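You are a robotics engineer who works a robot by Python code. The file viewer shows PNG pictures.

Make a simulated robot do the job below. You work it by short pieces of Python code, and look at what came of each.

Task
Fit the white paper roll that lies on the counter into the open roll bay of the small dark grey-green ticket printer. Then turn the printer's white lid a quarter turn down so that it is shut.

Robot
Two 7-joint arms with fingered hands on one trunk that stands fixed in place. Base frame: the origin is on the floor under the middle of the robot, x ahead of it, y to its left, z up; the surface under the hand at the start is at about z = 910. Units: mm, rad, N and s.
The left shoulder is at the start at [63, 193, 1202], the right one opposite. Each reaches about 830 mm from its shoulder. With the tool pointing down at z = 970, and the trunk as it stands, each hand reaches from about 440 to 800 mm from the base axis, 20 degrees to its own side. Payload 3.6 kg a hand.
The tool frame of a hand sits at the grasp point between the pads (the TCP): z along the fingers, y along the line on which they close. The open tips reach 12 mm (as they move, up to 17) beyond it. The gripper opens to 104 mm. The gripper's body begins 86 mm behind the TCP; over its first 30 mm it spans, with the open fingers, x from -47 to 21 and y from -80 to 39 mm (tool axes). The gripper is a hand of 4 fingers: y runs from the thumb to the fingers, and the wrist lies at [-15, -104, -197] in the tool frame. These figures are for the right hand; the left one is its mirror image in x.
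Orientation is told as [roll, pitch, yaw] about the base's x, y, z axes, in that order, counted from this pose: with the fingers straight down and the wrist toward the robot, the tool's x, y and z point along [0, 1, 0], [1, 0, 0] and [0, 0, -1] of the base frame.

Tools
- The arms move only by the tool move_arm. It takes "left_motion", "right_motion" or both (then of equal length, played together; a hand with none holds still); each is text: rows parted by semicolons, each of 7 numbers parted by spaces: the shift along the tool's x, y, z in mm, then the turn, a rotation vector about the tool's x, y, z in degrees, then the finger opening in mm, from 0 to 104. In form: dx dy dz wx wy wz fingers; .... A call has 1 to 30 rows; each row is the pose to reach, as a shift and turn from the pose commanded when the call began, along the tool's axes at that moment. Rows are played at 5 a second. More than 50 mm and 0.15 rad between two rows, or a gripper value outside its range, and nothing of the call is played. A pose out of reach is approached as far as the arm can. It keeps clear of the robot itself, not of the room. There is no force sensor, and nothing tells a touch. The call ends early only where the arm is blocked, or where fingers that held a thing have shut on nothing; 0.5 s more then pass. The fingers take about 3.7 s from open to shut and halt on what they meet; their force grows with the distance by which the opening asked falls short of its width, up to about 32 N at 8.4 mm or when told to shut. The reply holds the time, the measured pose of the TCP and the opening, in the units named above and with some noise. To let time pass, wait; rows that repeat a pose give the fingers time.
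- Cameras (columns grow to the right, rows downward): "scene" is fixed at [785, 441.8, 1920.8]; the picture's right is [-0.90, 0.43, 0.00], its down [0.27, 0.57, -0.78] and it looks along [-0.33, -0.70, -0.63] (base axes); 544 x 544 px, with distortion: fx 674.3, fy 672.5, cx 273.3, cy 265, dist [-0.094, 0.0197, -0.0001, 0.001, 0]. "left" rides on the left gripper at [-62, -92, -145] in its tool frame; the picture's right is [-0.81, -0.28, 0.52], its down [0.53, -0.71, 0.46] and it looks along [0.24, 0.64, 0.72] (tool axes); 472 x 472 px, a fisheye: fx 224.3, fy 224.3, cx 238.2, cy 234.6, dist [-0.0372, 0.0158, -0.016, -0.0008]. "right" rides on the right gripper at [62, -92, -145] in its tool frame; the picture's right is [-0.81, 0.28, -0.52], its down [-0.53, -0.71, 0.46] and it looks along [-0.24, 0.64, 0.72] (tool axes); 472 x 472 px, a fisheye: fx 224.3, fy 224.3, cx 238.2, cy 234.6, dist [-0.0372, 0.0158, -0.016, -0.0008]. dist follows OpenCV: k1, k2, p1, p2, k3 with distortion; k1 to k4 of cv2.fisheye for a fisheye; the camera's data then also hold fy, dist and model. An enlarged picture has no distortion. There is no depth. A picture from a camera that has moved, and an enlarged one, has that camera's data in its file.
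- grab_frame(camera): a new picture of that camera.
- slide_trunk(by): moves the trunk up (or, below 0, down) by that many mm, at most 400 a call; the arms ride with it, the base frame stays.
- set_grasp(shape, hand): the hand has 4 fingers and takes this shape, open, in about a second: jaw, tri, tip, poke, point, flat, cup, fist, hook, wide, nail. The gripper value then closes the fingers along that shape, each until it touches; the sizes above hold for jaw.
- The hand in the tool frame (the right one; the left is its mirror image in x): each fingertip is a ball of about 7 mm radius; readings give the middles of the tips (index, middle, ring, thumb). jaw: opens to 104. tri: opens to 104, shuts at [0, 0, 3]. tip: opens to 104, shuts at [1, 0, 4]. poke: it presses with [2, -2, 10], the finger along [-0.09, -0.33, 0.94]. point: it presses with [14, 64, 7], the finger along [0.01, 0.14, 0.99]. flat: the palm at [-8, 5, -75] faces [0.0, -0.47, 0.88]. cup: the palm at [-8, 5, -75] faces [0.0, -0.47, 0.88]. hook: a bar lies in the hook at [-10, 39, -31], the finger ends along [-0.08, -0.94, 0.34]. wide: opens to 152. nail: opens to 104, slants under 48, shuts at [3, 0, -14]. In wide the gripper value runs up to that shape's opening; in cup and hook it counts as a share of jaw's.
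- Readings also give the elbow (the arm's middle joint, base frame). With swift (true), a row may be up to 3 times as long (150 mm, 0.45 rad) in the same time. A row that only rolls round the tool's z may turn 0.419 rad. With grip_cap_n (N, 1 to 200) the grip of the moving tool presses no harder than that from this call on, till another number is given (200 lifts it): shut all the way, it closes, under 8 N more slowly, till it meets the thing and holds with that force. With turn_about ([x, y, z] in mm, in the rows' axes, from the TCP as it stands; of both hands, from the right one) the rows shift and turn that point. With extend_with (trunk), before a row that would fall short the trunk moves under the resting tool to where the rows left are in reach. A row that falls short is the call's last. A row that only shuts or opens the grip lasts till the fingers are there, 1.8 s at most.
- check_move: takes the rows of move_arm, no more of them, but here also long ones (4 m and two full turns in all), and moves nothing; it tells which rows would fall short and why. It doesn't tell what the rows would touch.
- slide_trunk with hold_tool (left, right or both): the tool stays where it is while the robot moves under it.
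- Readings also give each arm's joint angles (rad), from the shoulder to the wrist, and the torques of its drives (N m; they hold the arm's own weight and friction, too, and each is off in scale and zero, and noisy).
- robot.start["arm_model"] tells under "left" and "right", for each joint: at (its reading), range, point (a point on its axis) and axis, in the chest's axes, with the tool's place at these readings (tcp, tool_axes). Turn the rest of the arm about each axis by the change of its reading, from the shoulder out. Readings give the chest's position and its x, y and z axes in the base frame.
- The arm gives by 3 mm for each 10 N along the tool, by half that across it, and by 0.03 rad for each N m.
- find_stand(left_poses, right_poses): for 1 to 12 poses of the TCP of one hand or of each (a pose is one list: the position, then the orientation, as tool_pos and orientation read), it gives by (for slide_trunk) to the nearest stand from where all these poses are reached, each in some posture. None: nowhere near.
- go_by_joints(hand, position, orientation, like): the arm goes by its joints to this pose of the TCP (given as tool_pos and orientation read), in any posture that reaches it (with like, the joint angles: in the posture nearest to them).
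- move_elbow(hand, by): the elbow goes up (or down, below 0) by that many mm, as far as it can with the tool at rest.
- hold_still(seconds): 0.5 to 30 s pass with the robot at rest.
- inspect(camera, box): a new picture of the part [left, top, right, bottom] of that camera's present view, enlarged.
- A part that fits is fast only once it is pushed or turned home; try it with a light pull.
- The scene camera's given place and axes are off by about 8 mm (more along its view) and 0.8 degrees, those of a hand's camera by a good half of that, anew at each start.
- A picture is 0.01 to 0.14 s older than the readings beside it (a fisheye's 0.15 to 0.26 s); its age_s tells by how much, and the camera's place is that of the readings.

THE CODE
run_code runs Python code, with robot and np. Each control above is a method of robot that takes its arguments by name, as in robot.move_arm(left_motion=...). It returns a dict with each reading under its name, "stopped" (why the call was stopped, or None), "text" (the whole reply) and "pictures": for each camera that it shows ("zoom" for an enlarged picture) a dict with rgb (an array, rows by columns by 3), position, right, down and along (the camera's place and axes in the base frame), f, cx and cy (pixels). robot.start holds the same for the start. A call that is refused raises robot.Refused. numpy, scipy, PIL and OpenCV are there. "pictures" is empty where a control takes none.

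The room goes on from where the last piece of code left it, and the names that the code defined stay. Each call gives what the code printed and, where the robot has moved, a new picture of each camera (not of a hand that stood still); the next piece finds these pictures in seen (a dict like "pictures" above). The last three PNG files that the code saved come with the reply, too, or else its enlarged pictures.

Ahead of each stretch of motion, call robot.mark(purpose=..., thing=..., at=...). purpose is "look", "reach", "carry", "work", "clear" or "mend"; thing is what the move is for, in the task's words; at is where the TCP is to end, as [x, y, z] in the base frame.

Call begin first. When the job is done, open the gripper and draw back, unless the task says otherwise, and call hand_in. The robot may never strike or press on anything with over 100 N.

Request:
begin()

```text
The code runs in /workdir/runs/start0.
t: 0.0
left_tool_pos: [528.6, -42.5, 1260.4]
left_orientation: [0.0, 0.0, 0.001]
left_opening: 103.5
left_shape: jaw
left_fingertips: [[-6.3, 57.5, 3.3], [12.0, 58.5, 4.3], [27.6, 59.8, 0.5], [-0.6, -58.9, 2.1]]
left_joint angles: [2.47, 0.195, -1.344, 1.41, 1.358, -1.726, 1.178]
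left_joint torques: [21.38, 1.03, 8.27, -1.06, -0.76, 0.45, 0.08]
left_elbow: [341.2, 223.0, 1344.6]
right_tool_pos: [344.3, -470.5, 1268.5]
right_orientation: [-0.001, 0.0, -0.001]
right_opening: 103.6
right_shape: jaw
right_fingertips: [[6.1, 58.1, 2.6], [-11.2, 59.6, 4.1], [-28.6, 59.5, -0.3], [-0.2, -59.0, 2.1]]
right_joint angles: [1.356, 1.731, -0.082, 1.742, 1.758, -1.731, 0.159]
right_joint torques: [4.09, 8.16, 4.49, -0.77, -0.03, 0.64, 0.0]
right_elbow: [40.6, -500.2, 1254.5]
trunk travel left (down, up): [-433.0, 103.0]
chest position: [44.7, 0.5, 1210.4]
chest axes: [[0.9048, -0.0004, -0.4259], [0.0004, 1.0, 0.0], [0.4259, -0.0002, 0.9048]]
at 0 s; pictures: scene, right, left
```

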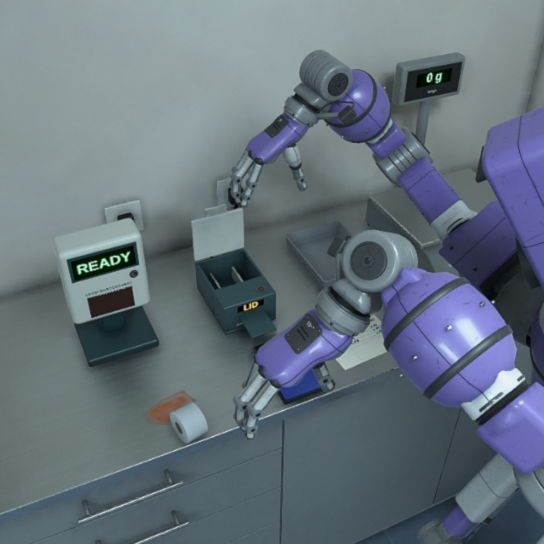

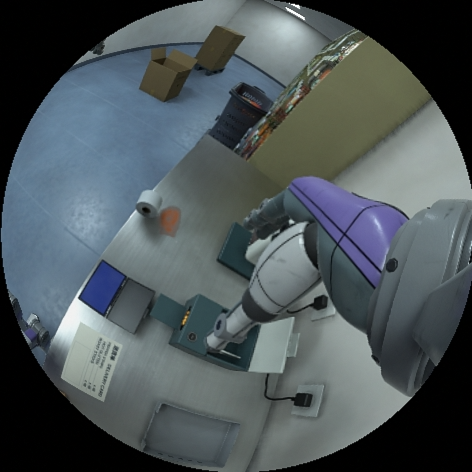

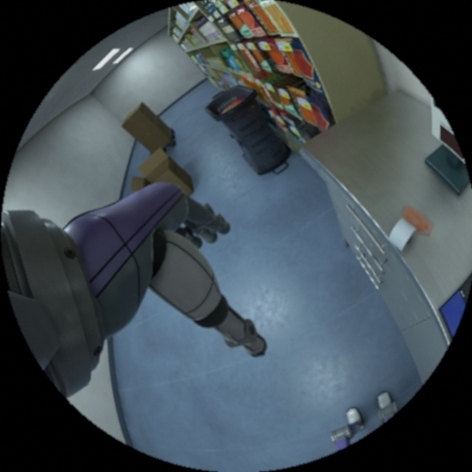

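```python
import numpy as np, cv2, json
from PIL import Image
S=robot.start
print(S.keys())
for k,p in S['pictures'].items():
    print(k,{a:(b if a!='rgb' else b.shape) for a,b in p.items()})
print(json.dumps(S['arm_model'],default=str))
z1=robot.inspect(camera='scene',box=[180,200,310,350])
z2=robot.inspect(camera='scene',box=[135,370,235,470])
z3=robot.inspect(camera='right',box=[140,270,310,440])
for z in (z1,z2,z3):
    print({a:(b if a!='rgb' else b.shape) for a,b in z['pictures']['zoom'].items()})
print(z1['text'])
```

```text
dict_keys(['stopped', 'text', 't', 'left_tool_pos', 'left_orientation', 'left_opening', 'left_shape', 'left_fingertips', 'left_joint angles', 'left_joint torques', 'left_elbow', 'right_tool_pos', 'right_orientation', 'right_opening', 'right_shape', 'right_fingertips', 'right_joint angles', 'right_joint torques', 'right_elbow', 'trunk travel left (down, up)', 'chest position', 'chest axes', 'pictures', 'arm_model'])
scene {'position': array([ 785. ,  441.8, 1920.8]), 'right': array([-0.9045,  0.4265,  0.    ]), 'down': array([ 0.2679,  0.5681, -0.7781]), 'along': array([-0.3318, -0.7038, -0.6281]), 'f': 674.3, 'cx': 273.3, 'cy': 265.0, 'fy': 672.5, 'dist': array([-0.094 ,  0.0197, -0.0001,  0.001 ,  0.    ]), 'model': 'radial', 'age_s': 0.099, 'rgb': (544, 544, 3)}
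right {'position': array([ 251.7, -408.6, 1412.9]), 'right': array([ 0.2766, -0.8092,  0.5184]), 'down': array([-0.7135, -0.5343, -0.4533]), 'along': array([ 0.6438, -0.2445, -0.7251]), 'f': 224.3, 'cx': 238.2, 'cy': 234.6, 'fy': 224.3, 'dist': array([-0.0372,  0.0158, -0.016 , -0.0008]), 'model': 'fisheye', 'age_s': 0.249, 'rgb': (472, 472, 3)}
left {'position': array([ 436.7, -104.7, 1404.4]), 'right': array([-0.2757, -0.811 , -0.516 ]), 'down': array([-0.7128,  0.5327, -0.4563]), 'along': array([ 0.645,  0.242, -0.725]), 'f': 224.3, 'cx': 238.2, 'cy': 234.6, 'fy': 224.3, 'dist': array([-0.0372,  0.0158, -0.016 , -0.0008]), 'model': 'fisheye', 'age_s': 0.259, 'rgb': (472, 472, 3)}
{"left": {"at": [2.46964, 0.1946, -1.34408, 1.40988, 1.35699, -1.72543, 1.17757], "range": [[-1.15192, 2.96706], [-0.40143, 2.56563], [-2.56563, 2.56563], [0.03491, 2.51327], [-2.86234, 2.86234], [-2.00713, 2.00713], [-3.00197, 3.00197]], "point": [[20.0, 124.6, 0.0], [20.0, 192.6, 0.0], [77.2, 210.7, 71.9], [208.8, 225.1, 247.9], [230.4, 151.0, 306.2], [238.2, -27.7, 385.8], [286.9, -27.8, 360.2]], "axis": [[0.0, -1.0, 0.0], [-0.7826, 0.0, 0.6225], [-0.6108, -0.1934, -0.7678], [0.7897, -0.2205, -0.5726], [-0.04, 0.9127, -0.4067], [-0.4308, -0.3831, -0.8171], [-0.8846, 0.0002, 0.4663]], "slides": [false, false, false, false, false, false, false], "tcp": [416.7, -42.8, 251.9], "tool_axes": [[0.0003, 1.0, 0.0001], [0.9048, -0.0003, 0.4259], [0.4259, -0.0001, -0.9048]]}, "right": {"at": [1.35664, 1.73172, -0.08203, 1.74219, 1.75824, -1.73119, 0.15848], "range": [[-1.15192, 2.96706], [-0.40143, 2.56563], [-2.56563, 2.56563], [0.03491, 2.51327], [-2.86234, 2.86234], [-2.00713, 2.00713], [-3.00197, 3.00197]], "point": [[20.0, -124.6, 0.0], [20.0, -192.6, 0.0], [5.3, -285.0, 3.2], [-20.4, -501.0, 38.5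], [5.4, -515.1, 130.6], [66.8, -484.7, 314.1], [115.5, -484.7, 288.4]], "axis": [[0.0, -1.0, 0.0], [-0.2126, 0.0, -0.9771], [-0.1566, -0.9871, 0.0341], [-0.9438, 0.1598, 0.2892], [0.3134, 0.1553, 0.9368], [0.073, -0.9876, 0.1393], [0.8846, -0.0004, -0.4664]], "slides": [false, false, false, false, false, false, false], "tcp": [245.3, -469.7, 180.1], "tool_axes": [[0.0006, 1.0, 0.0003], [0.9048, -0.0006, 0.4258], [0.4258, 0.0, -0.9048]]}}
{'position': array([ 785. ,  441.8, 1920.8]), 'right': array([-0.9045,  0.4265,  0.    ]), 'down': array([ 0.2679,  0.5681, -0.7781]), 'along': array([-0.3318, -0.7038, -0.6281]), 'f': 2430.5, 'cx': 374.4, 'cy': 235.5, 'age_s': 0.099, 'rgb': (544, 544, 3)}
{'position': array([ 785. ,  441.8, 1920.8]), 'right': array([-0.9045,  0.4265,  0.    ]), 'down': array([ 0.2679,  0.5681, -0.7781]), 'along': array([-0.3318, -0.7038, -0.6281]), 'f': 3570.6, 'cx': 744.9, 'cy': -559.1, 'age_s': 0.099, 'rgb': (544, 544, 3)}
{'position': array([ 251.7, -408.6, 1412.9]), 'right': array([ 0.2766, -0.8092,  0.5184]), 'down': array([-0.7135, -0.5343, -0.4533]), 'along': array([ 0.6438, -0.2445, -0.7251]), 'f': 321.8, 'cx': 276.4, 'cy': -51.5, 'age_s': 0.249, 'rgb': (472, 472, 3)}
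3.60 times; it has an f, cx and cy of its own
at 0 s; pictures: 002_zoom.png, 003_zoom.png, 004_zoom.png
```

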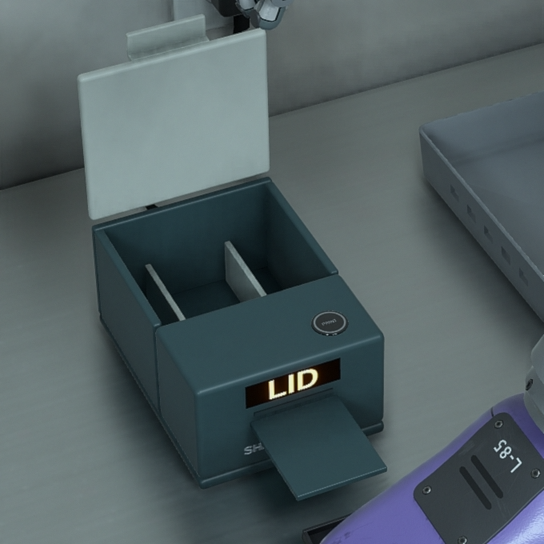

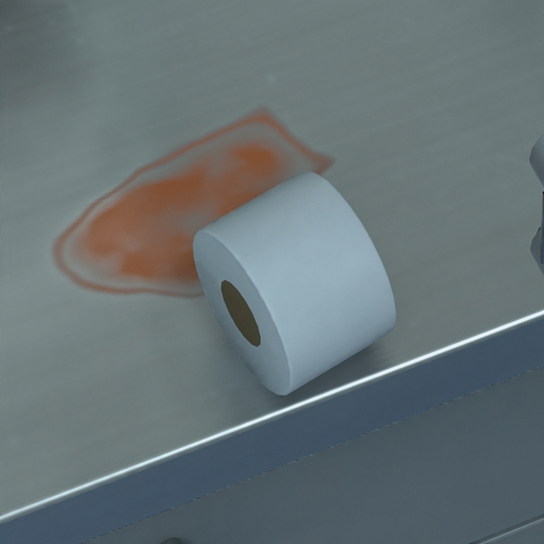

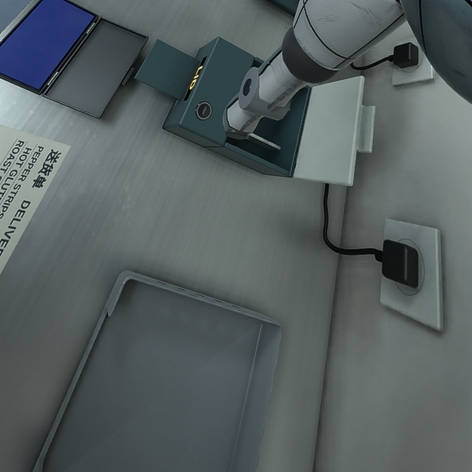

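```python
def ray(p,u,v):
    f=p['f'];fy=p.get('fy',f)
    K=np.array([[f,0,p['cx']],[0,fy,p['cy']],[0,0,1.]])
    pt=np.array([[[u,v]]],float)
    m=p.get('model')
    if m=='fisheye': n=cv2.fisheye.undistortPoints(pt,K,np.array(p['dist'],float))[0,0]
    elif m=='radial': n=cv2.undistortPoints(pt,K,np.array(p['dist'],float))[0,0]
    else: n=np.array([(u-p['cx'])/f,(v-p['cy'])/fy])
    d=n[0]*p['right']+n[1]*p['down']+p['along']
    return np.array(p['position'],float),d/np.linalg.norm(d)
def proj(p,X):
    X=np.atleast_2d(np.array(X,float))-p['position']
    C=np.stack([X@p['right'],X@p['down'],X@p['along']],1)
    f=p['f'];fy=p.get('fy',f);m=p.get('model')
    if m=='fisheye':
        r=np.hypot(C[:,0],C[:,1]);th=np.arctan2(r,C[:,2]);k=p['dist']
        td=th*(1+k[0]*th**2+k[1]*th**4+k[2]*th**6+k[3]*th**8)
        n=C[:,:2]*(td/np.maximum(r,1e-9))[:,None]
    else:
        n=C[:,:2]/C[:,2:]
        if m=='radial':
            k1,k2,p1,p2,k3=p['dist'];r2=(n**2).sum(1);x,y=n.T
            g=1+k1*r2+k2*r2**2+k3*r2**3
            n=np.stack([x*g+2*p1*x*y+p2*(r2+2*x*x),y*g+p1*(r2+2*y*y)+2*p2*x*y],1)
    return n*np.array([f,fy])+np.array([p['cx'],p['cy']])
def onz(p,u,v,z):
    o,d=ray(p,u,v);return o+d*(z-o[2])/d[2]
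def tri(*obs):
    A=np.zeros((3,3));b=np.zeros(3);R=[ray(*o) for o in obs]
    for o,d in R:
        M=np.eye(3)-np.outer(d,d);A+=M;b+=M@o
    X=np.linalg.solve(A,b)
    return X,[round(float(np.linalg.norm(np.cross(X-o,d))),1) for o,d in R]
np.set_printoptions(precision=2,suppress=True,linewidth=150)
Zp=z1['pictures']['zoom'];Zr=z2['pictures']['zoom'];ZRp=z3['pictures']['zoom']
ZRr=robot.inspect(camera='right',box=[115,170,195,250])['pictures']['zoom']
ZLr=robot.inspect(camera='left',box=[365,190,445,270])['pictures']['zoom']
ZRp2=robot.inspect(camera='right',box=[145,275,265,395])['pictures']['zoom']
for z in (ZRr,ZLr,ZRp2):
    print({a:(b if a!='rgb' else b.shape) for a,b in z.items()})
```

```text
{'position': array([ 251.7, -408.6, 1412.9]), 'right': array([ 0.28, -0.81,  0.52]), 'down': array([-0.71, -0.53, -0.45]), 'along': array([ 0.64, -0.24, -0.73]), 'f': 1054.1, 'cx': 678.0, 'cy': 372.9, 'age_s': 0.249, 'rgb': (472, 472, 3)}
{'position': array([ 436.7, -104.7, 1404.4]), 'right': array([-0.28, -0.81, -0.52]), 'down': array([-0.71,  0.53, -0.46]), 'along': array([ 0.65,  0.24, -0.72]), 'f': 584.3, 'cx': -376.1, 'cy': 255.6, 'age_s': 0.259, 'rgb': (472, 472, 3)}
{'position': array([ 251.7, -408.6, 1412.9]), 'right': array([ 0.28, -0.81,  0.52]), 'down': array([-0.71, -0.53, -0.45]), 'along': array([ 0.64, -0.24, -0.73]), 'f': 592.3, 'cx': 360.1, 'cy': -108.8, 'age_s': 0.249, 'rgb': (472, 472, 3)}
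at 0 s; pictures: 005_zoom.png, 006_zoom.png, 007_zoom.png
```

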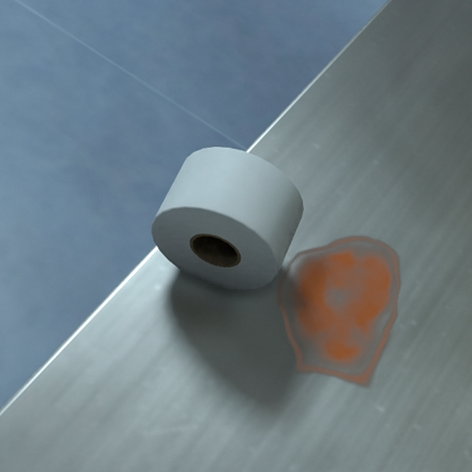

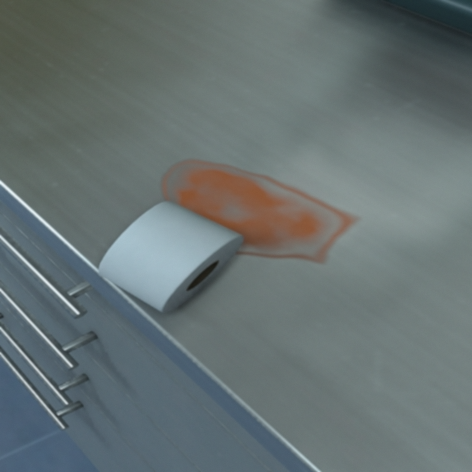

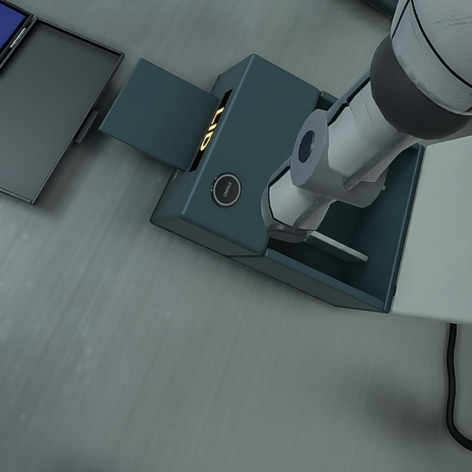

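```python
print('stainA',tri((Zr,333,160),(ZRr,298,372),(ZLr,326,262)), tri((ZRr,298,372),(ZLr,326,262)))
print('stainB',tri((Zr,264,107),(ZRr,369,386),(ZLr,361,218)), tri((ZRr,369,386),(ZLr,361,218)))
print('button',tri((Zp,329,322),(ZRp2,227,190)))
print('tray1',tri((Zp,297,497),(ZRp2,141,58)))
print('tray2',tri((Zp,387,468),(ZRp2,99,129)))
print('lid top +x',tri((Zp,79,75),(ZRp,364,77)))
print('lid top -x',tri((Zp,265,29),(ZRp,353,185)))
print('lid bot -x',tri((Zp,270,172),(ZRp2,393,313)))
print('front top -x',tri((Zp,383,335),(ZRp2,182,216)))
print('front top +x',tri((Zp,195,396),(ZRp2,253,54)))
print('front bottom -x',tri((Zp,384,430),(ZRp2,150,222)))
print('roll core -x',tri((ZRr,216,250),(ZLr,203,275)))
def save(p,name,s=2):
    Image.fromarray(p['rgb']).resize((p['rgb'].shape[1]*s,p['rgb'].shape[0]*s),Image.BICUBIC).save(name)
Zb=robot.inspect(camera='scene',box=[190,235,280,325])['pictures']['zoom']
Zl=robot.inspect(camera='scene',box=[180,190,270,280])['pictures']['zoom']
def saveg(p,name,s=2,g=0.6):
    im=(255*(p['rgb']/255.)**g).astype(np.uint8)
    Image.fromarray(im).resize((im.shape[1]*s,im.shape[0]*s),Image.BICUBIC).save(name)
saveg(Zb,'b.png');saveg(Zl,'l.png')
```

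```text
stainA (array([ 556.38, -381.92,  900.52]), [6.2, 1.3, 7.2]) (array([ 554.82, -379.84,  898.63]), [4.1, 4.1])
stainB (array([ 571.09, -416.55,  900.23]), [6.0, 1.9, 7.6]) (array([ 569.59, -414.5 ,  898.57]), [4.6, 4.6])
button (array([ 344.63, -546.09,  980.01]), [4.2, 4.2])
tray1 (array([ 407.11, -453.82,  945.71]), [3.8, 3.8])
tray2 (array([ 351.39, -452.9 ,  946.48]), [3.7, 3.7])
lid top +x (array([ 438.59, -700.86, 1086.9 ]), [2.6, 2.6])
lid top -x (array([ 317.9 , -702.59, 1084.57]), [2.1, 2.1])
lid bot -x (array([ 318.34, -698.17,  977.27]), [3.2, 3.2])
front top -x (array([ 319.89, -524.45,  978.32]), [3.9, 3.9])
front top +x (array([ 439.11, -525.03,  975.39]), [3.7, 3.7])
front bottom -x (array([ 319.41, -523.51,  902.56]), [3.9, 3.9])
roll core -x (array([ 572.69, -314.13,  929.41]), [4.4, 4.4])
at 0 s; pictures: b.png, l.png
```

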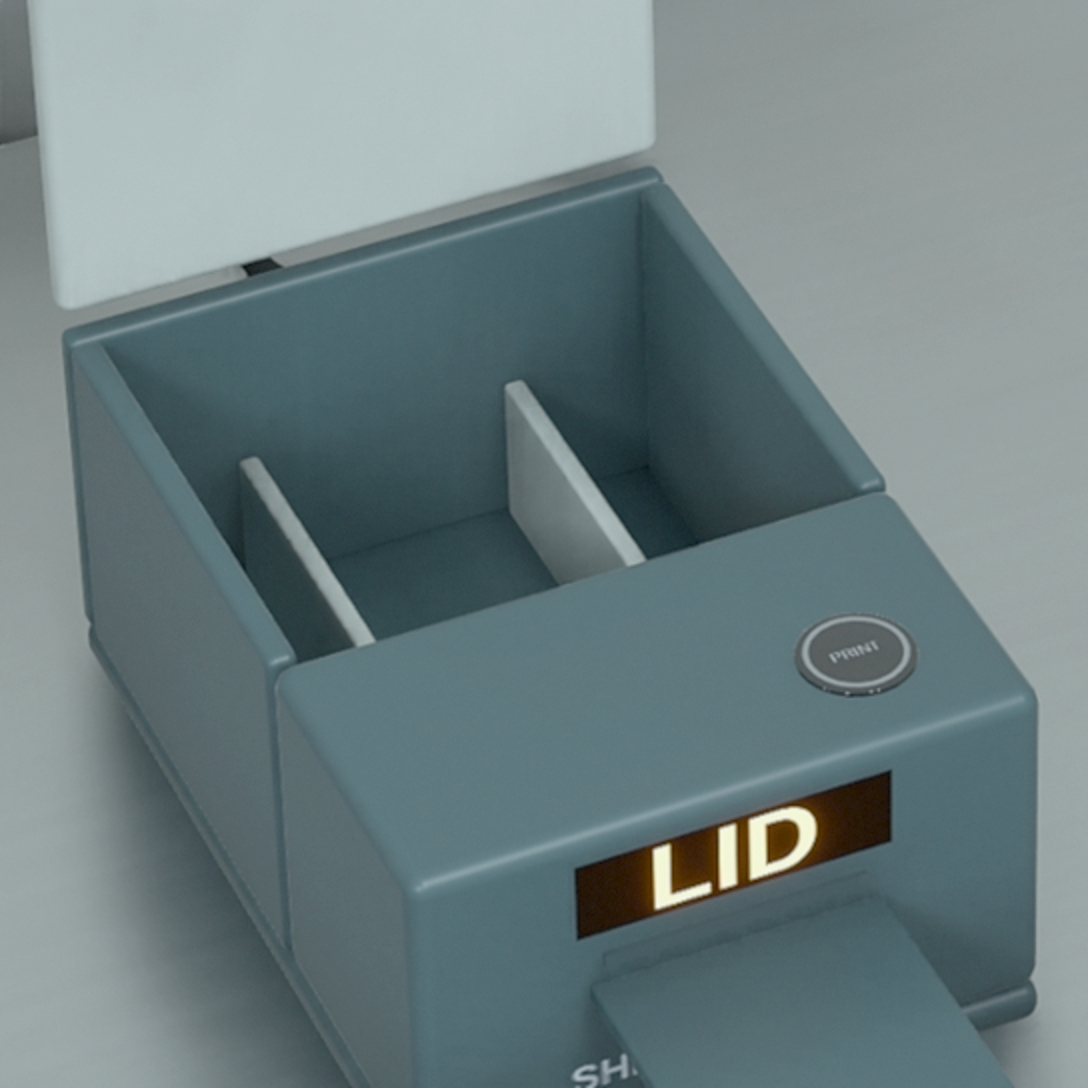

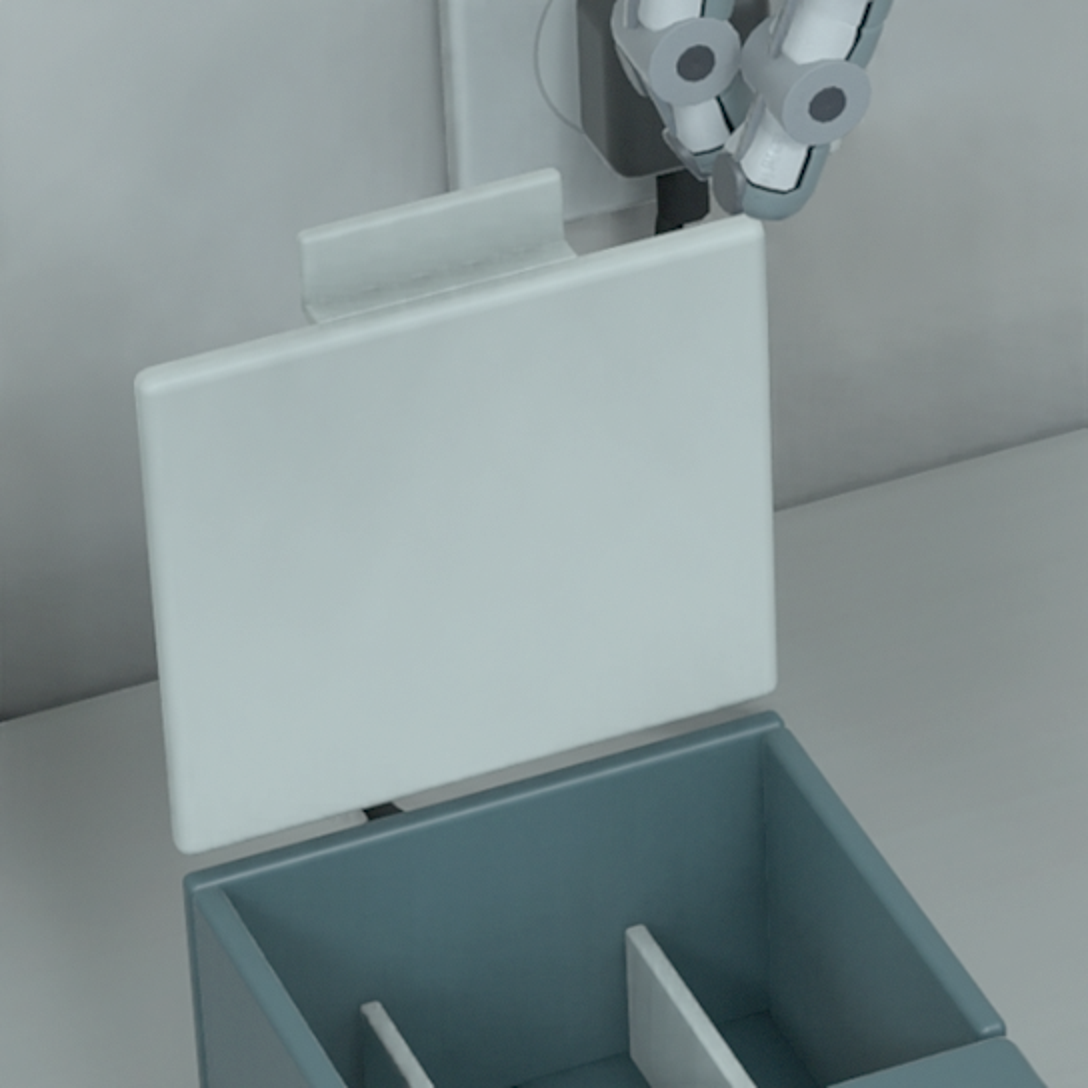

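```python
def ony(p,u,v,y):
    o,d=ray(p,u,v);return o+d*(y-o[1])/d[1]
def onx(p,u,v,x):
    o,d=ray(p,u,v);return o+d*(x-o[0])/d[0]
zt=980
for n,(u,v) in dict(back_px=(63,333),back_mx=(659,165),in_back_px=(103,347),in_back_mx=(643,192),in_front_px=(298,660),in_front_mx=(858,490),out_mid_px=(273,672),out_mid_mx=(888,490),front_px=(412,892),front_mx=(1038,695)).items():
    print(n,onz(Zb,u/2,v/2,zt))
yb=onz(Zb,643/2,192/2,zt)[1]
for n,(u,v) in dict(floor_corner=(650,465),g1_top_l=(240,460),g1_top_r=(259,457),g2_top_l=(505,385),g2_top_r=(524,380),g2_bot=(509,510)).items():
    print(n,ony(Zb,u/2,v/2,yb))
yl=onz(Zb,659/2,165/2,zt)[1]
for n,(u,v) in dict(lbl=(180,855),lbr=(777,690),ltl=(140,392),ltr=(765,230)).items():
    print(n,ony(Zl,u/2,v/2,yl))
for n,(u,v) in dict(tabtl=(302,238),tabtr=(560,172),tabbl=(305,310),tabbr=(565,243)).items():
    for dy in (10,20,30):
        print(n,dy,ony(Zl,u/2,v/2,yl-dy))
from scipy.spatial.transform import Rotation as Rot
R0=np.array([[0,1,0],[1,0,0],[0,0,-1.]]).T
def Rof(o): return Rot.from_euler('xyz',o).as_matrix()@R0
def oof(R): return Rot.from_matrix(R@R0.T).as_euler('xyz')
def tips(r,h): return np.array(r[h+'_tool_pos'])+np.array(r[h+'_fingertips'])@Rof(r[h+'_orientation']).T
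ZfL=robot.inspect(camera='scene',box=[225,350,345,470])['pictures']['zoom']
ZfR=robot.inspect(camera='scene',box=[220,130,315,225])['pictures']['zoom']
def draw(p,name,pts=(),lines=(),s=2,g=0.7,r=3):
    im=(255*(p['rgb']/255.)**g).astype(np.uint8)
    im=cv2.resize(im,None,fx=s,fy=s,interpolation=cv2.INTER_CUBIC)
    for L in lines:
        q=(proj(p,L)+.5)*s-.5
        cv2.polylines(im,[np.round(q*16).astype(np.int32)],False,(255,0,0),1,cv2.LINE_AA,4)
    if len(pts):
        for q in (proj(p,pts)+.5)*s-.5:
            cv2.circle(im,(int(round(q[0])),int(round(q[1]))),r,(255,255,0),1)
    Image.fromarray(im).save(name)
draw(ZfL,'a.png',tips(S,'left'),r=int(2*7*ZfL['f']/830));draw(ZfR,'b.png',tips(S,'right'),r=int(2*7*ZfR['f']/1190))
```

```text
back_px [ 442.48 -694.89  980.  ]
back_mx [ 322.2  -694.73  980.  ]
in_back_px [ 437.21 -687.82  980.  ]
in_back_mx [ 328.27 -688.31  980.  ]
in_front_px [ 436.77 -590.06  980.  ]
in_front_mx [ 327.9  -590.57  980.  ]
out_mid_px [ 441.94 -588.94  980.  ]
out_mid_mx [ 322.98 -588.26  980.  ]
front_px [ 441.19 -525.41  980.  ]
front_mx [ 322.56 -525.85  980.  ]
floor_corner [ 328.84 -688.31  912.99]
g1_top_l [ 412.23 -688.31  943.68]
g1_top_r [ 408.43 -688.31  943.07]
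g2_top_l [ 358.11 -688.31  943.19]
g2_top_r [ 354.18 -688.31  943.07]
g2_bot [ 358.57 -688.31  912.18]
lbl [ 442.86 -694.73  985.55]
lbr [ 322.64 -694.73  984.79]
ltl [ 442.23 -694.73 1090.1 ]
ltr [ 321.91 -694.73 1089.83]
tabtl 10 [ 406.77 -704.73 1106.52]
tabtl 20 [ 403.47 -714.73 1099.42]
tabtl 30 [ 400.17 -724.73 1092.32]
tabtr 10 [ 357.26 -704.73 1106.49]
tabtr 20 [ 353.53 -714.73 1099.39]
tabtr 30 [ 349.8  -724.73 1092.29]
tabbl 10 [ 407.25 -704.73 1091.11]
tabbl 20 [ 403.95 -714.73 1083.88]
tabbl 30 [ 400.66 -724.73 1076.64]
tabbr 10 [ 357.01 -704.73 1091.01]
tabbr 20 [ 353.28 -714.73 1083.77]
tabbr 30 [ 349.55 -724.73 1076.53]
at 0 s; pictures: a.png, b.png
```

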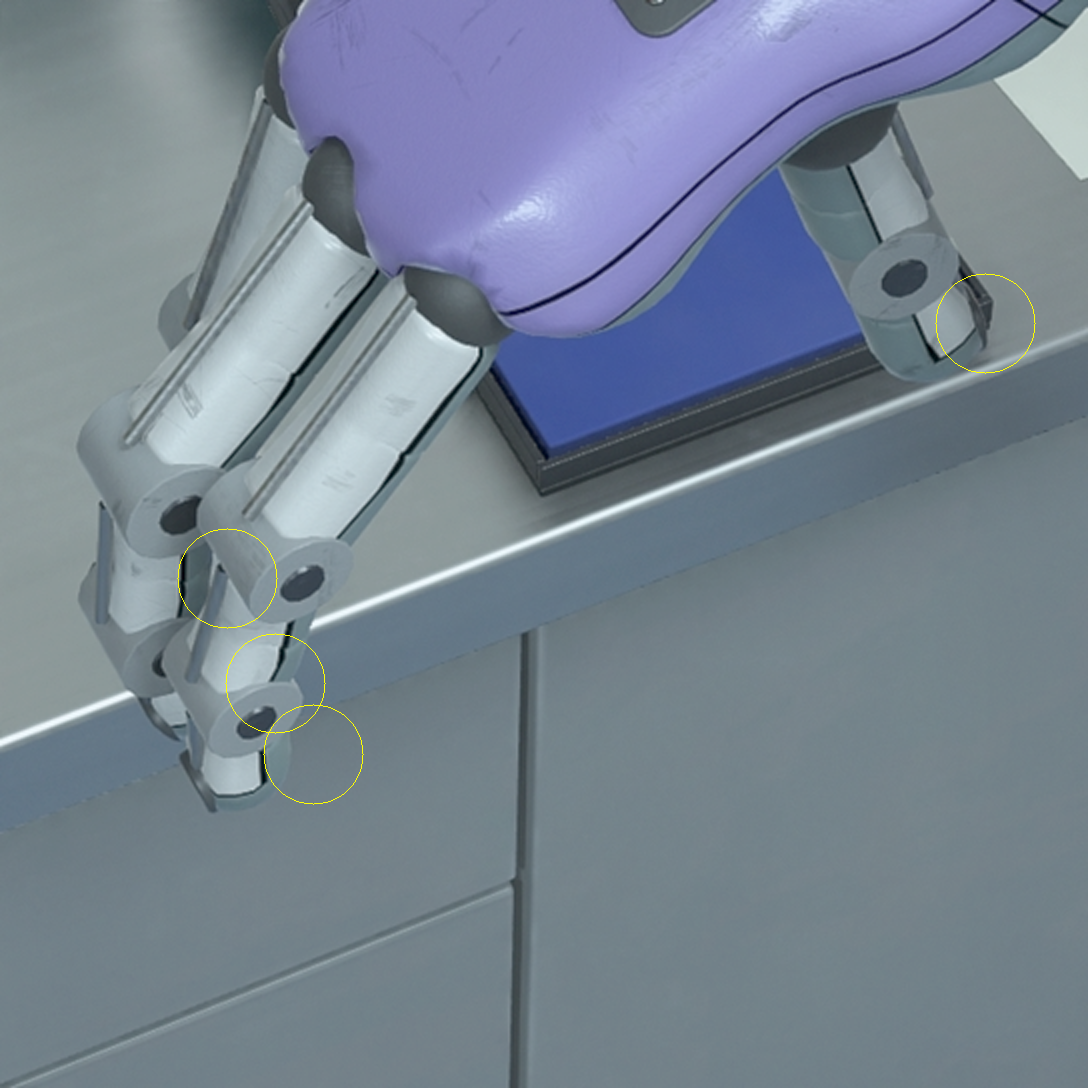

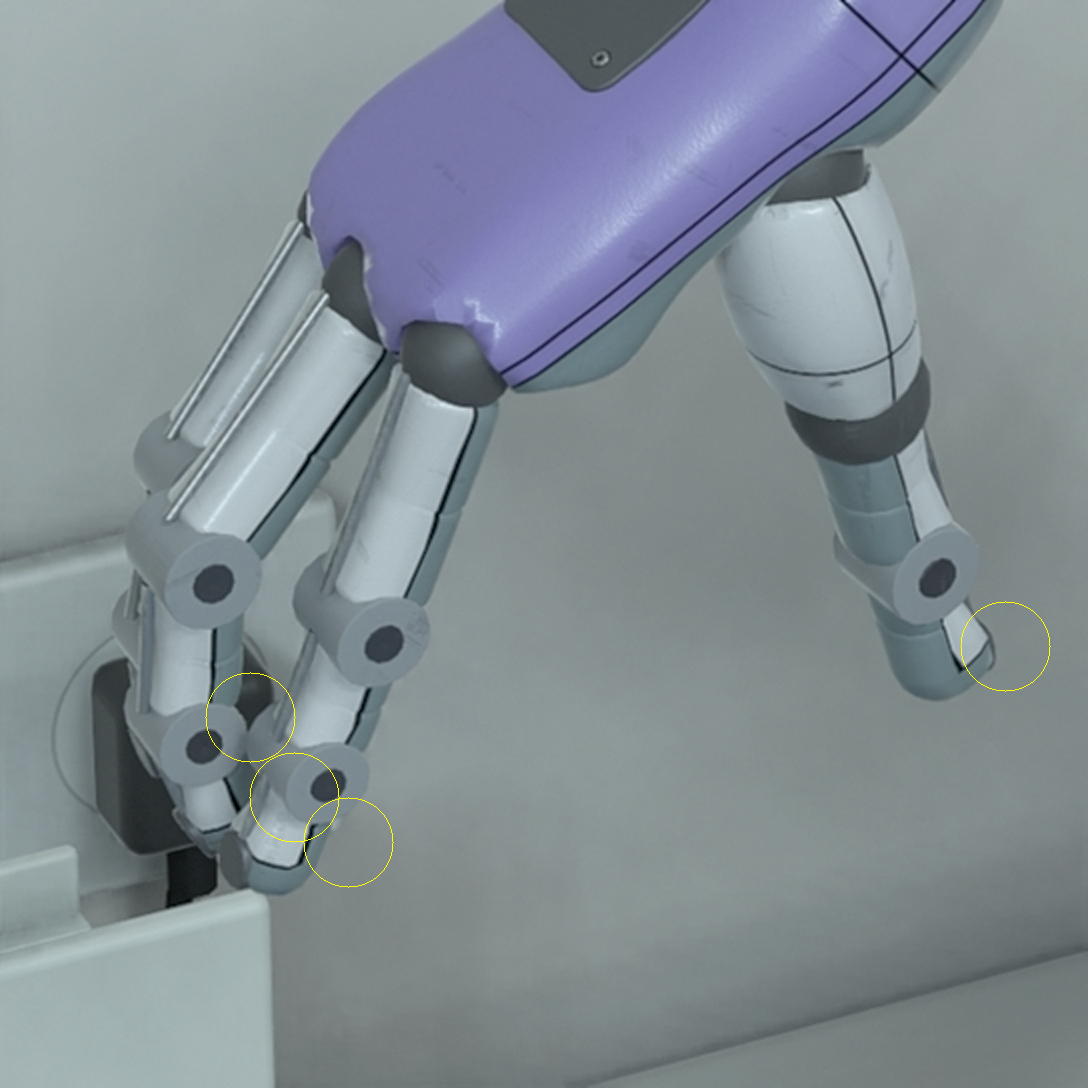

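```python
Zr2=robot.inspect(camera='scene',box=[155,390,220,455])['pictures']['zoom']
ZRr2=robot.inspect(camera='right',box=[128,180,188,240])['pictures']['zoom']
ZRl=robot.inspect(camera='right',box=[230,300,320,390])['pictures']['zoom']
saveg(Zr2,'a.png',g=.8);saveg(ZRr2,'b.png',g=.8);saveg(ZRl,'c.png',g=.8)
```

```text
at 0 s; pictures: a.png, b.png, c.png
```

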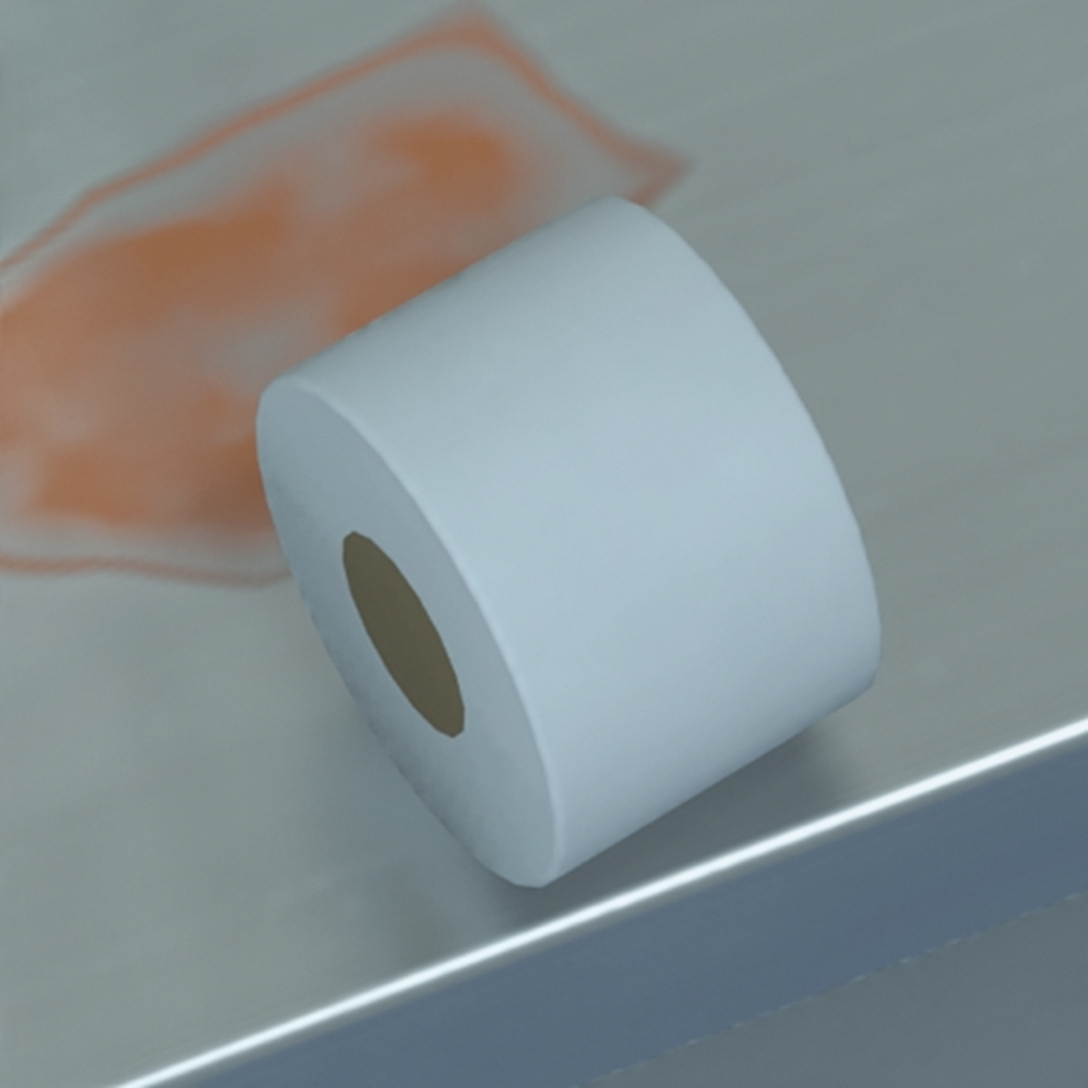

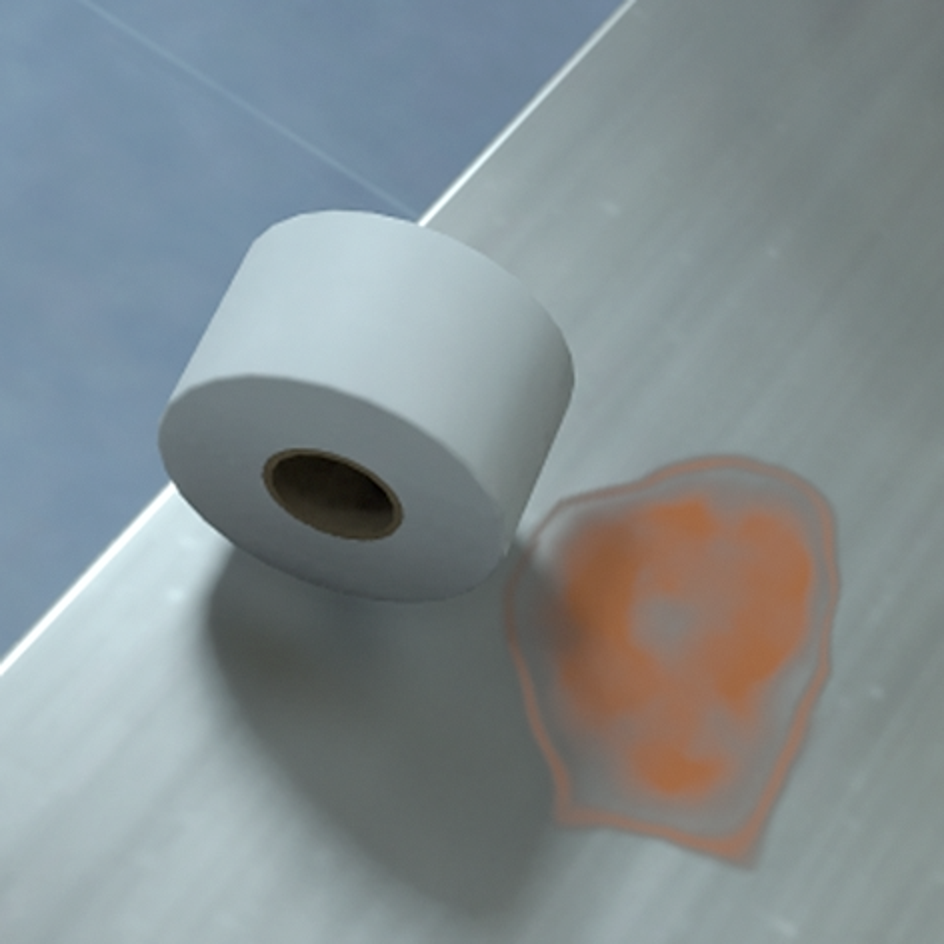

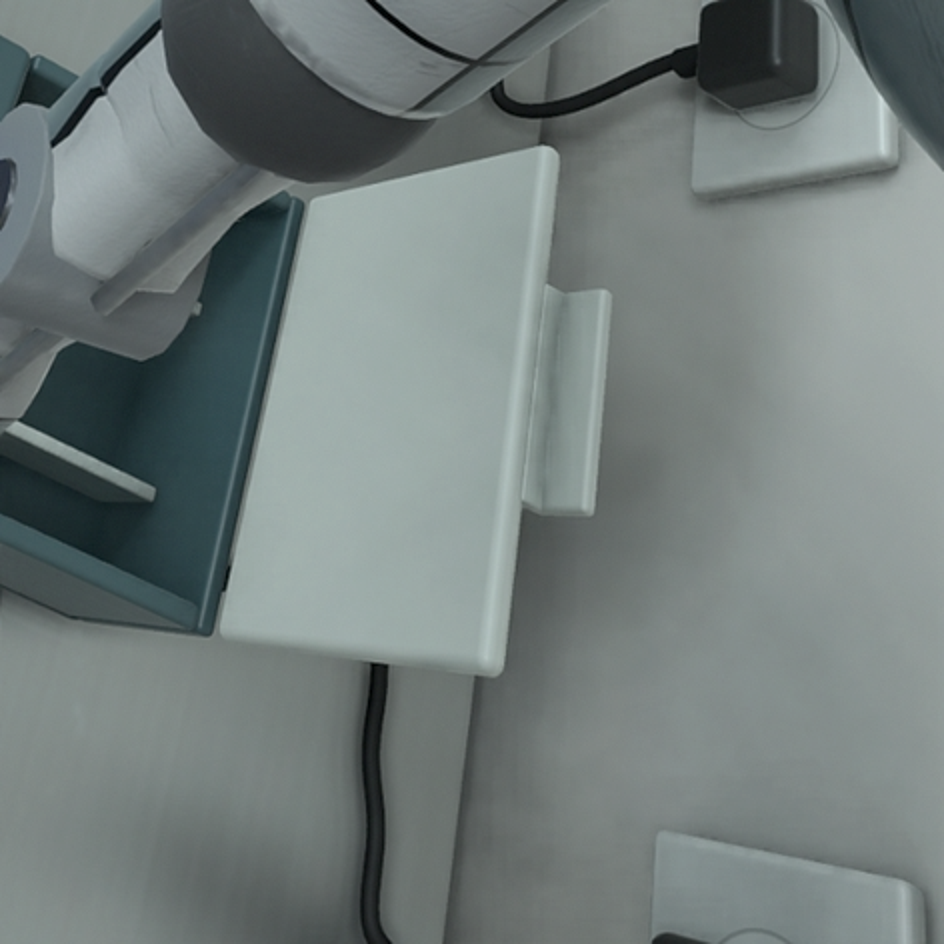

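```python
from scipy.optimize import least_squares
def corr(p,c):
    A=np.stack([p['right'],p['down'],p['along']],1)
    B=A@Rot.from_rotvec(c[:3]).as_matrix()
    q=dict(p);q['right'],q['down'],q['along']=B.T;q['position']=p['position']+A@c[3:]
    return q
h=lambda u,v:((u+.5)/2-.5,(v+.5)/2-.5)
OBS={ # name: list of (cam, picture, (u,v))
'stA':[('scene',Zr2,h(694,160)),('right',ZRr2,h(556,829)),('left',ZLr,(326,263))],
'stB':[('scene',Zr,(264,107)),('right',ZRr2,h(754,868)),('left',ZLr,(361,218))],
'button':[('scene',Zb,h(856,652)),('right',ZRp2,(227,190))],
'tray1':[('scene',Zp,(297,497)),('right',ZRp2,(141,58))],
'tray2':[('scene',Zp,(387,468)),('right',ZRp2,(99,129))],
'lid_tp':[('scene',Zl,h(143,383)),('right',ZRl,h(548,152))],
'lid_tm':[('scene',Zl,h(757,224)),('right',ZRl,h(493,670))],
'lid_bm':[('scene',Zl,h(772,688)),('right',ZRl,h(224,634))],
'lid_bp':[('scene',Zl,h(184,850)),('right',ZRl,h(312,202))],
'tab_tp':[('scene',Zl,h(303,235)),('right',ZRl,h(607,292))],
'tab_tm':[('scene',Zl,h(556,172)),('right',ZRl,h(589,513))],
'tab_bp':[('scene',Zl,h(308,308)),('right',ZRl,h(563,293))],
'tab_bm':[('scene',Zl,h(563,243)),('right',ZRl,h(543,511))],
'g2':[('scene',Zb,h(515,384)),('right',ZRl,h(154,492))],
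'g1':[('scene',Zb,h(250,460)),('right',ZRl,h(200,306))],
'back_m':[('scene',Zb,h(656,171)),('right',ZRl,h(208,630))],
'back_p':[('scene',Zb,h(68,337)),('right',ZRl,h(298,201))],
'core_m':[('right',ZRr2,h(333,494)),('left',ZLr,(203,275))],
}
KNOWN=[('scene',ZfL,h(925,332),tips(S,'left')[3],1.5),('scene',ZfL,h(245,762),tips(S,'left')[2],1.5),
('scene',ZfR,h(938,654),tips(S,'right')[3],1.5),('scene',ZfR,h(280,849),tips(S,'right')[0],1.5)]
# roll rim points: (cam,pic,side(+1/-1),pts)
RIM=[('scene',Zr2,1,[h(*q) for q in [(257,420),(272,383),(345,400),(420,495),(500,650),(555,790),(556,870),(520,884),(450,838),(370,730),(300,595),(268,500)]]),
('scene',Zr2,-1,[h(*q) for q in [(625,197),(690,245),(770,350),(830,462),(870,570),(880,650)]]),
('right',ZRr2,-1,[h(*q) for q in [(158,440),(185,393),(255,374),(350,391),(450,450),(503,520),(480,585),(400,602),(300,580),(200,515)]]),
('right',ZRr2,1,[h(*q) for q in [(275,224),(340,209),(420,225),(510,273),(565,338)]])]
def circ(r,side,n=120):
    cx,cy,cz,yaw,rad,w=r;a=np.array([np.cos(yaw),np.sin(yaw),0]);b=np.array([-a[1],a[0],0]);t=np.linspace(0,2*np.pi,n+1)[:,None]
    return np.array([cx,cy,cz])+a*side*w/2+rad*(np.cos(t)*b+np.sin(t)*np.array([0,0,1.]))
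def dpoly(P,pts):
    A=P[:-1];D=P[1:]-A;out=[]
    for q in pts:
        t=np.clip(((q-A)*D).sum(1)/(D*D).sum(1),0,1);E=q-(A+t[:,None]*D);d=np.hypot(*E.T);i=d.argmin()
        out.append(d[i]*np.sign(D[i,0]*E[i,1]-D[i,1]*E[i,0]))
    return np.array(out)
cams=['scene','right','left']
def BA(verbose=True):
    names=list(OBS)
    x0=np.concatenate([np.zeros(18),[595,-315,932,0,30,44]]+[tri(*[(p,*uv) for c,p,uv in OBS[n]])[0] for n in names])
    def res(x):
        C={c:x[6*i:6*i+6] for i,c in enumerate(cams)};r=x[18:24];P=dict(zip(names,x[24:].reshape(-1,3)));out=[]
        for c in cams:
            k=1 if c=='scene' else .55
            out+=list(C[c][:3]/(.009*k))+list(C[c][3:]/(np.array([5,5,9])*k))
        for n in names:
            for c,p,uv in OBS[n]:
                q=corr(p,C[c]);d=np.linalg.norm(P[n]-q['position']);dz=(P[n]-q['position'])@q['along']
                out+=list((proj(q,P[n])[0]-uv)*dz/q['f']/.7)
        for c,p,uv,X,s in KNOWN:
            q=corr(p,C[c]);dz=(X-q['position'])@q['along'];out+=list((proj(q,X)[0]-uv)*dz/q['f']/s)
        for c,p,side,pts in RIM:
            q=corr(p,C[c]);dz=(r[:3]-q['position'])@q['along'];out+=list(dpoly(proj(q,circ(r,side)),np.array(pts))*dz/q['f']/.8)
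        out+=[(P['stA'][2]-(r[2]-r[4]))/1,(P['stB'][2]-(r[2]-r[4]))/1]
        for a,b in [('lid_tp','lid_tm'),('lid_bp','lid_bm'),('back_p','back_m')]: out.append((P[a][2]-P[b][2])/.7)
        return np.array(out)
    s=least_squares(res,x0,x_scale=np.concatenate([np.tile([.01]*3+[5]*3,3),[5,5,5,.05,2,2],5*np.ones(len(x0)-24)]))
    x=s.x;C={c:x[6*i:6*i+6] for i,c in enumerate(cams)};P=dict(zip(names,x[24:].reshape(-1,3)))
    sd=np.sqrt(np.diag(np.linalg.inv(s.jac.T@s.jac)))
    if verbose:
        print('cost',s.cost,len(s.fun),'max',np.abs(s.fun).max(),np.abs(s.fun).argmax())
        for c in cams: print(c,np.degrees(C[c][:3]),C[c][3:])
        print('roll',x[18:24],np.degrees(x[21]),sd[18:24])
        for i,n in enumerate(names): print(n,P[n],sd[24+3*i:27+3*i])
    return C,x[18:24],P
C,roll,P=BA()
draw(corr(Zr2,C['scene']),'a.png',lines=[circ(roll,1),circ(roll,-1)],s=1)
draw(corr(ZRr2,C['right']),'b.png',lines=[circ(roll,1),circ(roll,-1)],s=1)
draw(corr(ZLr,C['left']),'c.png',lines=[circ(roll,1),circ(roll,-1)],s=1)
```

```text
cost 6.975956584843639 140 max 1.2624037698291948 104
scene [ 0.02  0.47 -0.16] [ 1.34 -0.53  0.75]
right [-0.03 -0.27 -0.22] [-0.9  0.2 -4.2]
left [ 0.12  0.15 -0.14] [ 0.77 -1.74 -3.63]
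roll [ 586.57 -309.24  938.93    0.22   30.82   41.44] 12.591324592417507 [1.6  2.74 3.64 0.01 0.29 0.44]
stA [ 548.41 -378.01  908.17] [1.69 2.9  3.83]
stB [ 563.43 -412.59  908.  ] [1.72 3.05 3.83]
button [ 336.67 -539.69  985.68] [1.8  3.13 3.43]
tray1 [ 398.67 -448.62  950.21] [1.71 2.87 3.47]
tray2 [ 343.26 -447.99  950.62] [1.8  2.84 3.45]
lid_tp [ 429.97 -688.08 1092.94] [1.66 3.74 3.12]
lid_tm [ 311.74 -688.96 1092.91] [1.89 3.81 3.15]
lid_bm [ 312.01 -686.87  988.67] [2.02 4.01 3.83]
lid_bp [ 430.02 -686.43  988.72] [1.79 4.   3.8 ]
tab_tp [ 395.38 -697.47 1109.  ] [1.69 3.8  3.1 ]
tab_tm [ 346.4  -698.85 1107.78] [1.79 3.92 3.2 ]
tab_bp [ 395.92 -696.26 1094.47] [1.7  3.82 3.18]
tab_bm [ 346.27 -697.82 1093.37] [1.8  3.93 3.28]
g2 [ 344.26 -680.16  945.96] [1.99 4.14 4.24]
g1 [ 398.58 -679.68  946.59] [1.88 4.08 4.14]
back_m [ 312.01 -685.16  983.2 ] [2.03 4.01 3.86]
back_p [ 430.29 -684.52  983.17] [1.79 4.01 3.83]
core_m [ 566.48 -313.48  938.36] [1.75 2.68 4.31]
at 0 s; pictures: a.png, b.png, c.png
```

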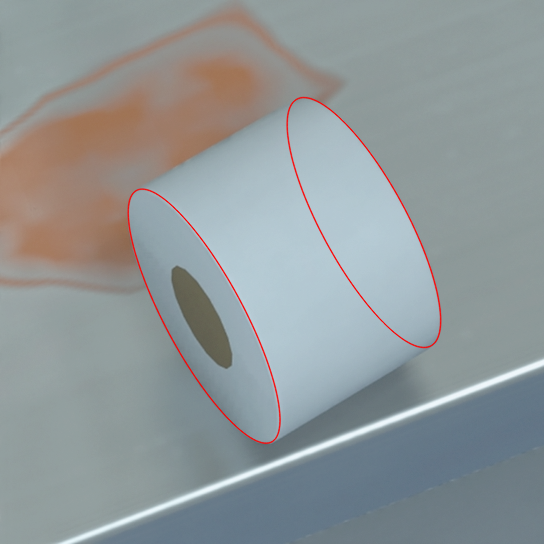

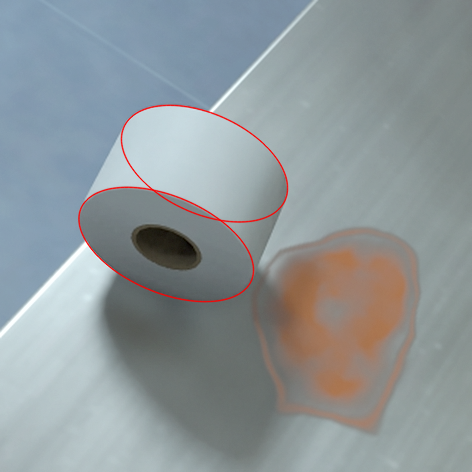

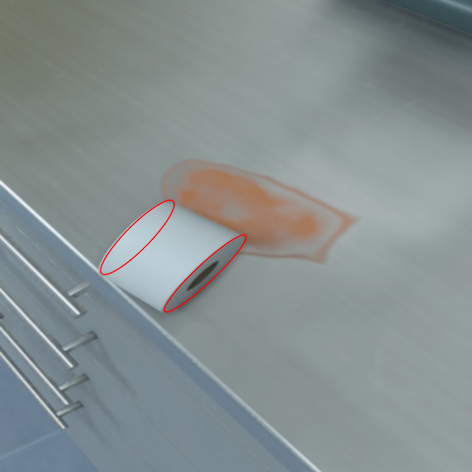

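```python
sc=corr(S['pictures']['scene'],C['scene'])
print('wall foot',onz(corr(Zl,C['scene']),*h(0,720),908),onz(corr(Zl,C['scene']),*h(1087,427),908),onz(corr(ZRl,C['right']),*h(470,720),908))
print('edge',onz(corr(Zr2,C['scene']),*h(120,1087),908),onz(corr(Zr2,C['scene']),*h(1087,722),908))
Zs=robot.inspect(camera='scene',box=[330,40,544,254])['pictures']['zoom'];saveg(Zs,'a.png',g=.8)
cmd={'p':np.array(S['right_tool_pos'],float),'R':Rof(S['right_orientation'])}
def rows_of(poses,base=None):
    b=base or cmd;out=[]
    for p,R,g in poses:
        d=b['R'].T@(np.array(p)-b['p']);w=np.degrees(Rot.from_matrix(b['R'].T@R).as_rotvec())
        out.append(' '.join('%.2f'%v for v in [*d,*w,g]))
    return '; '.join(out)
Rg=Rof([0,0,roll[3]]);Rb=Rof([0,0,0]);Rl=Rof([0,0,-1.2])
plan=[([587,-309,1040],Rg,75),([587,-309,962],Rg,75),([570,-350,1060],Rg,40),([371,-622,1060],Rb,40),([371,-622,970],Rb,40),([371,-622,1080],Rb,60),([371,-710,1140],Rl,60),([371,-710,1095],Rl,60),([371,-640,1085],Rl,60),([371,-590,1000],Rl,60)]
print(robot.check_move(right_motion=rows_of(plan))['text'])
```

```text
wall foot [ 418.71 -841.01  908.  ] [ 173.21 -840.45  908.  ] [ 331.27 -843.31  908.  ]
edge [ 649.24 -284.23  908.  ] [ 536.61 -284.22  908.  ]
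every row is in reach
right fingertips at the last pose, as now bent (base frame): [[397.0, -641.0, 997.0], [381.0, -648.0, 996.0], [365.0, -654.0, 1000.0], [349.0, -534.0, 998.0]]
at 0 s; pictures: scene, a.png
```

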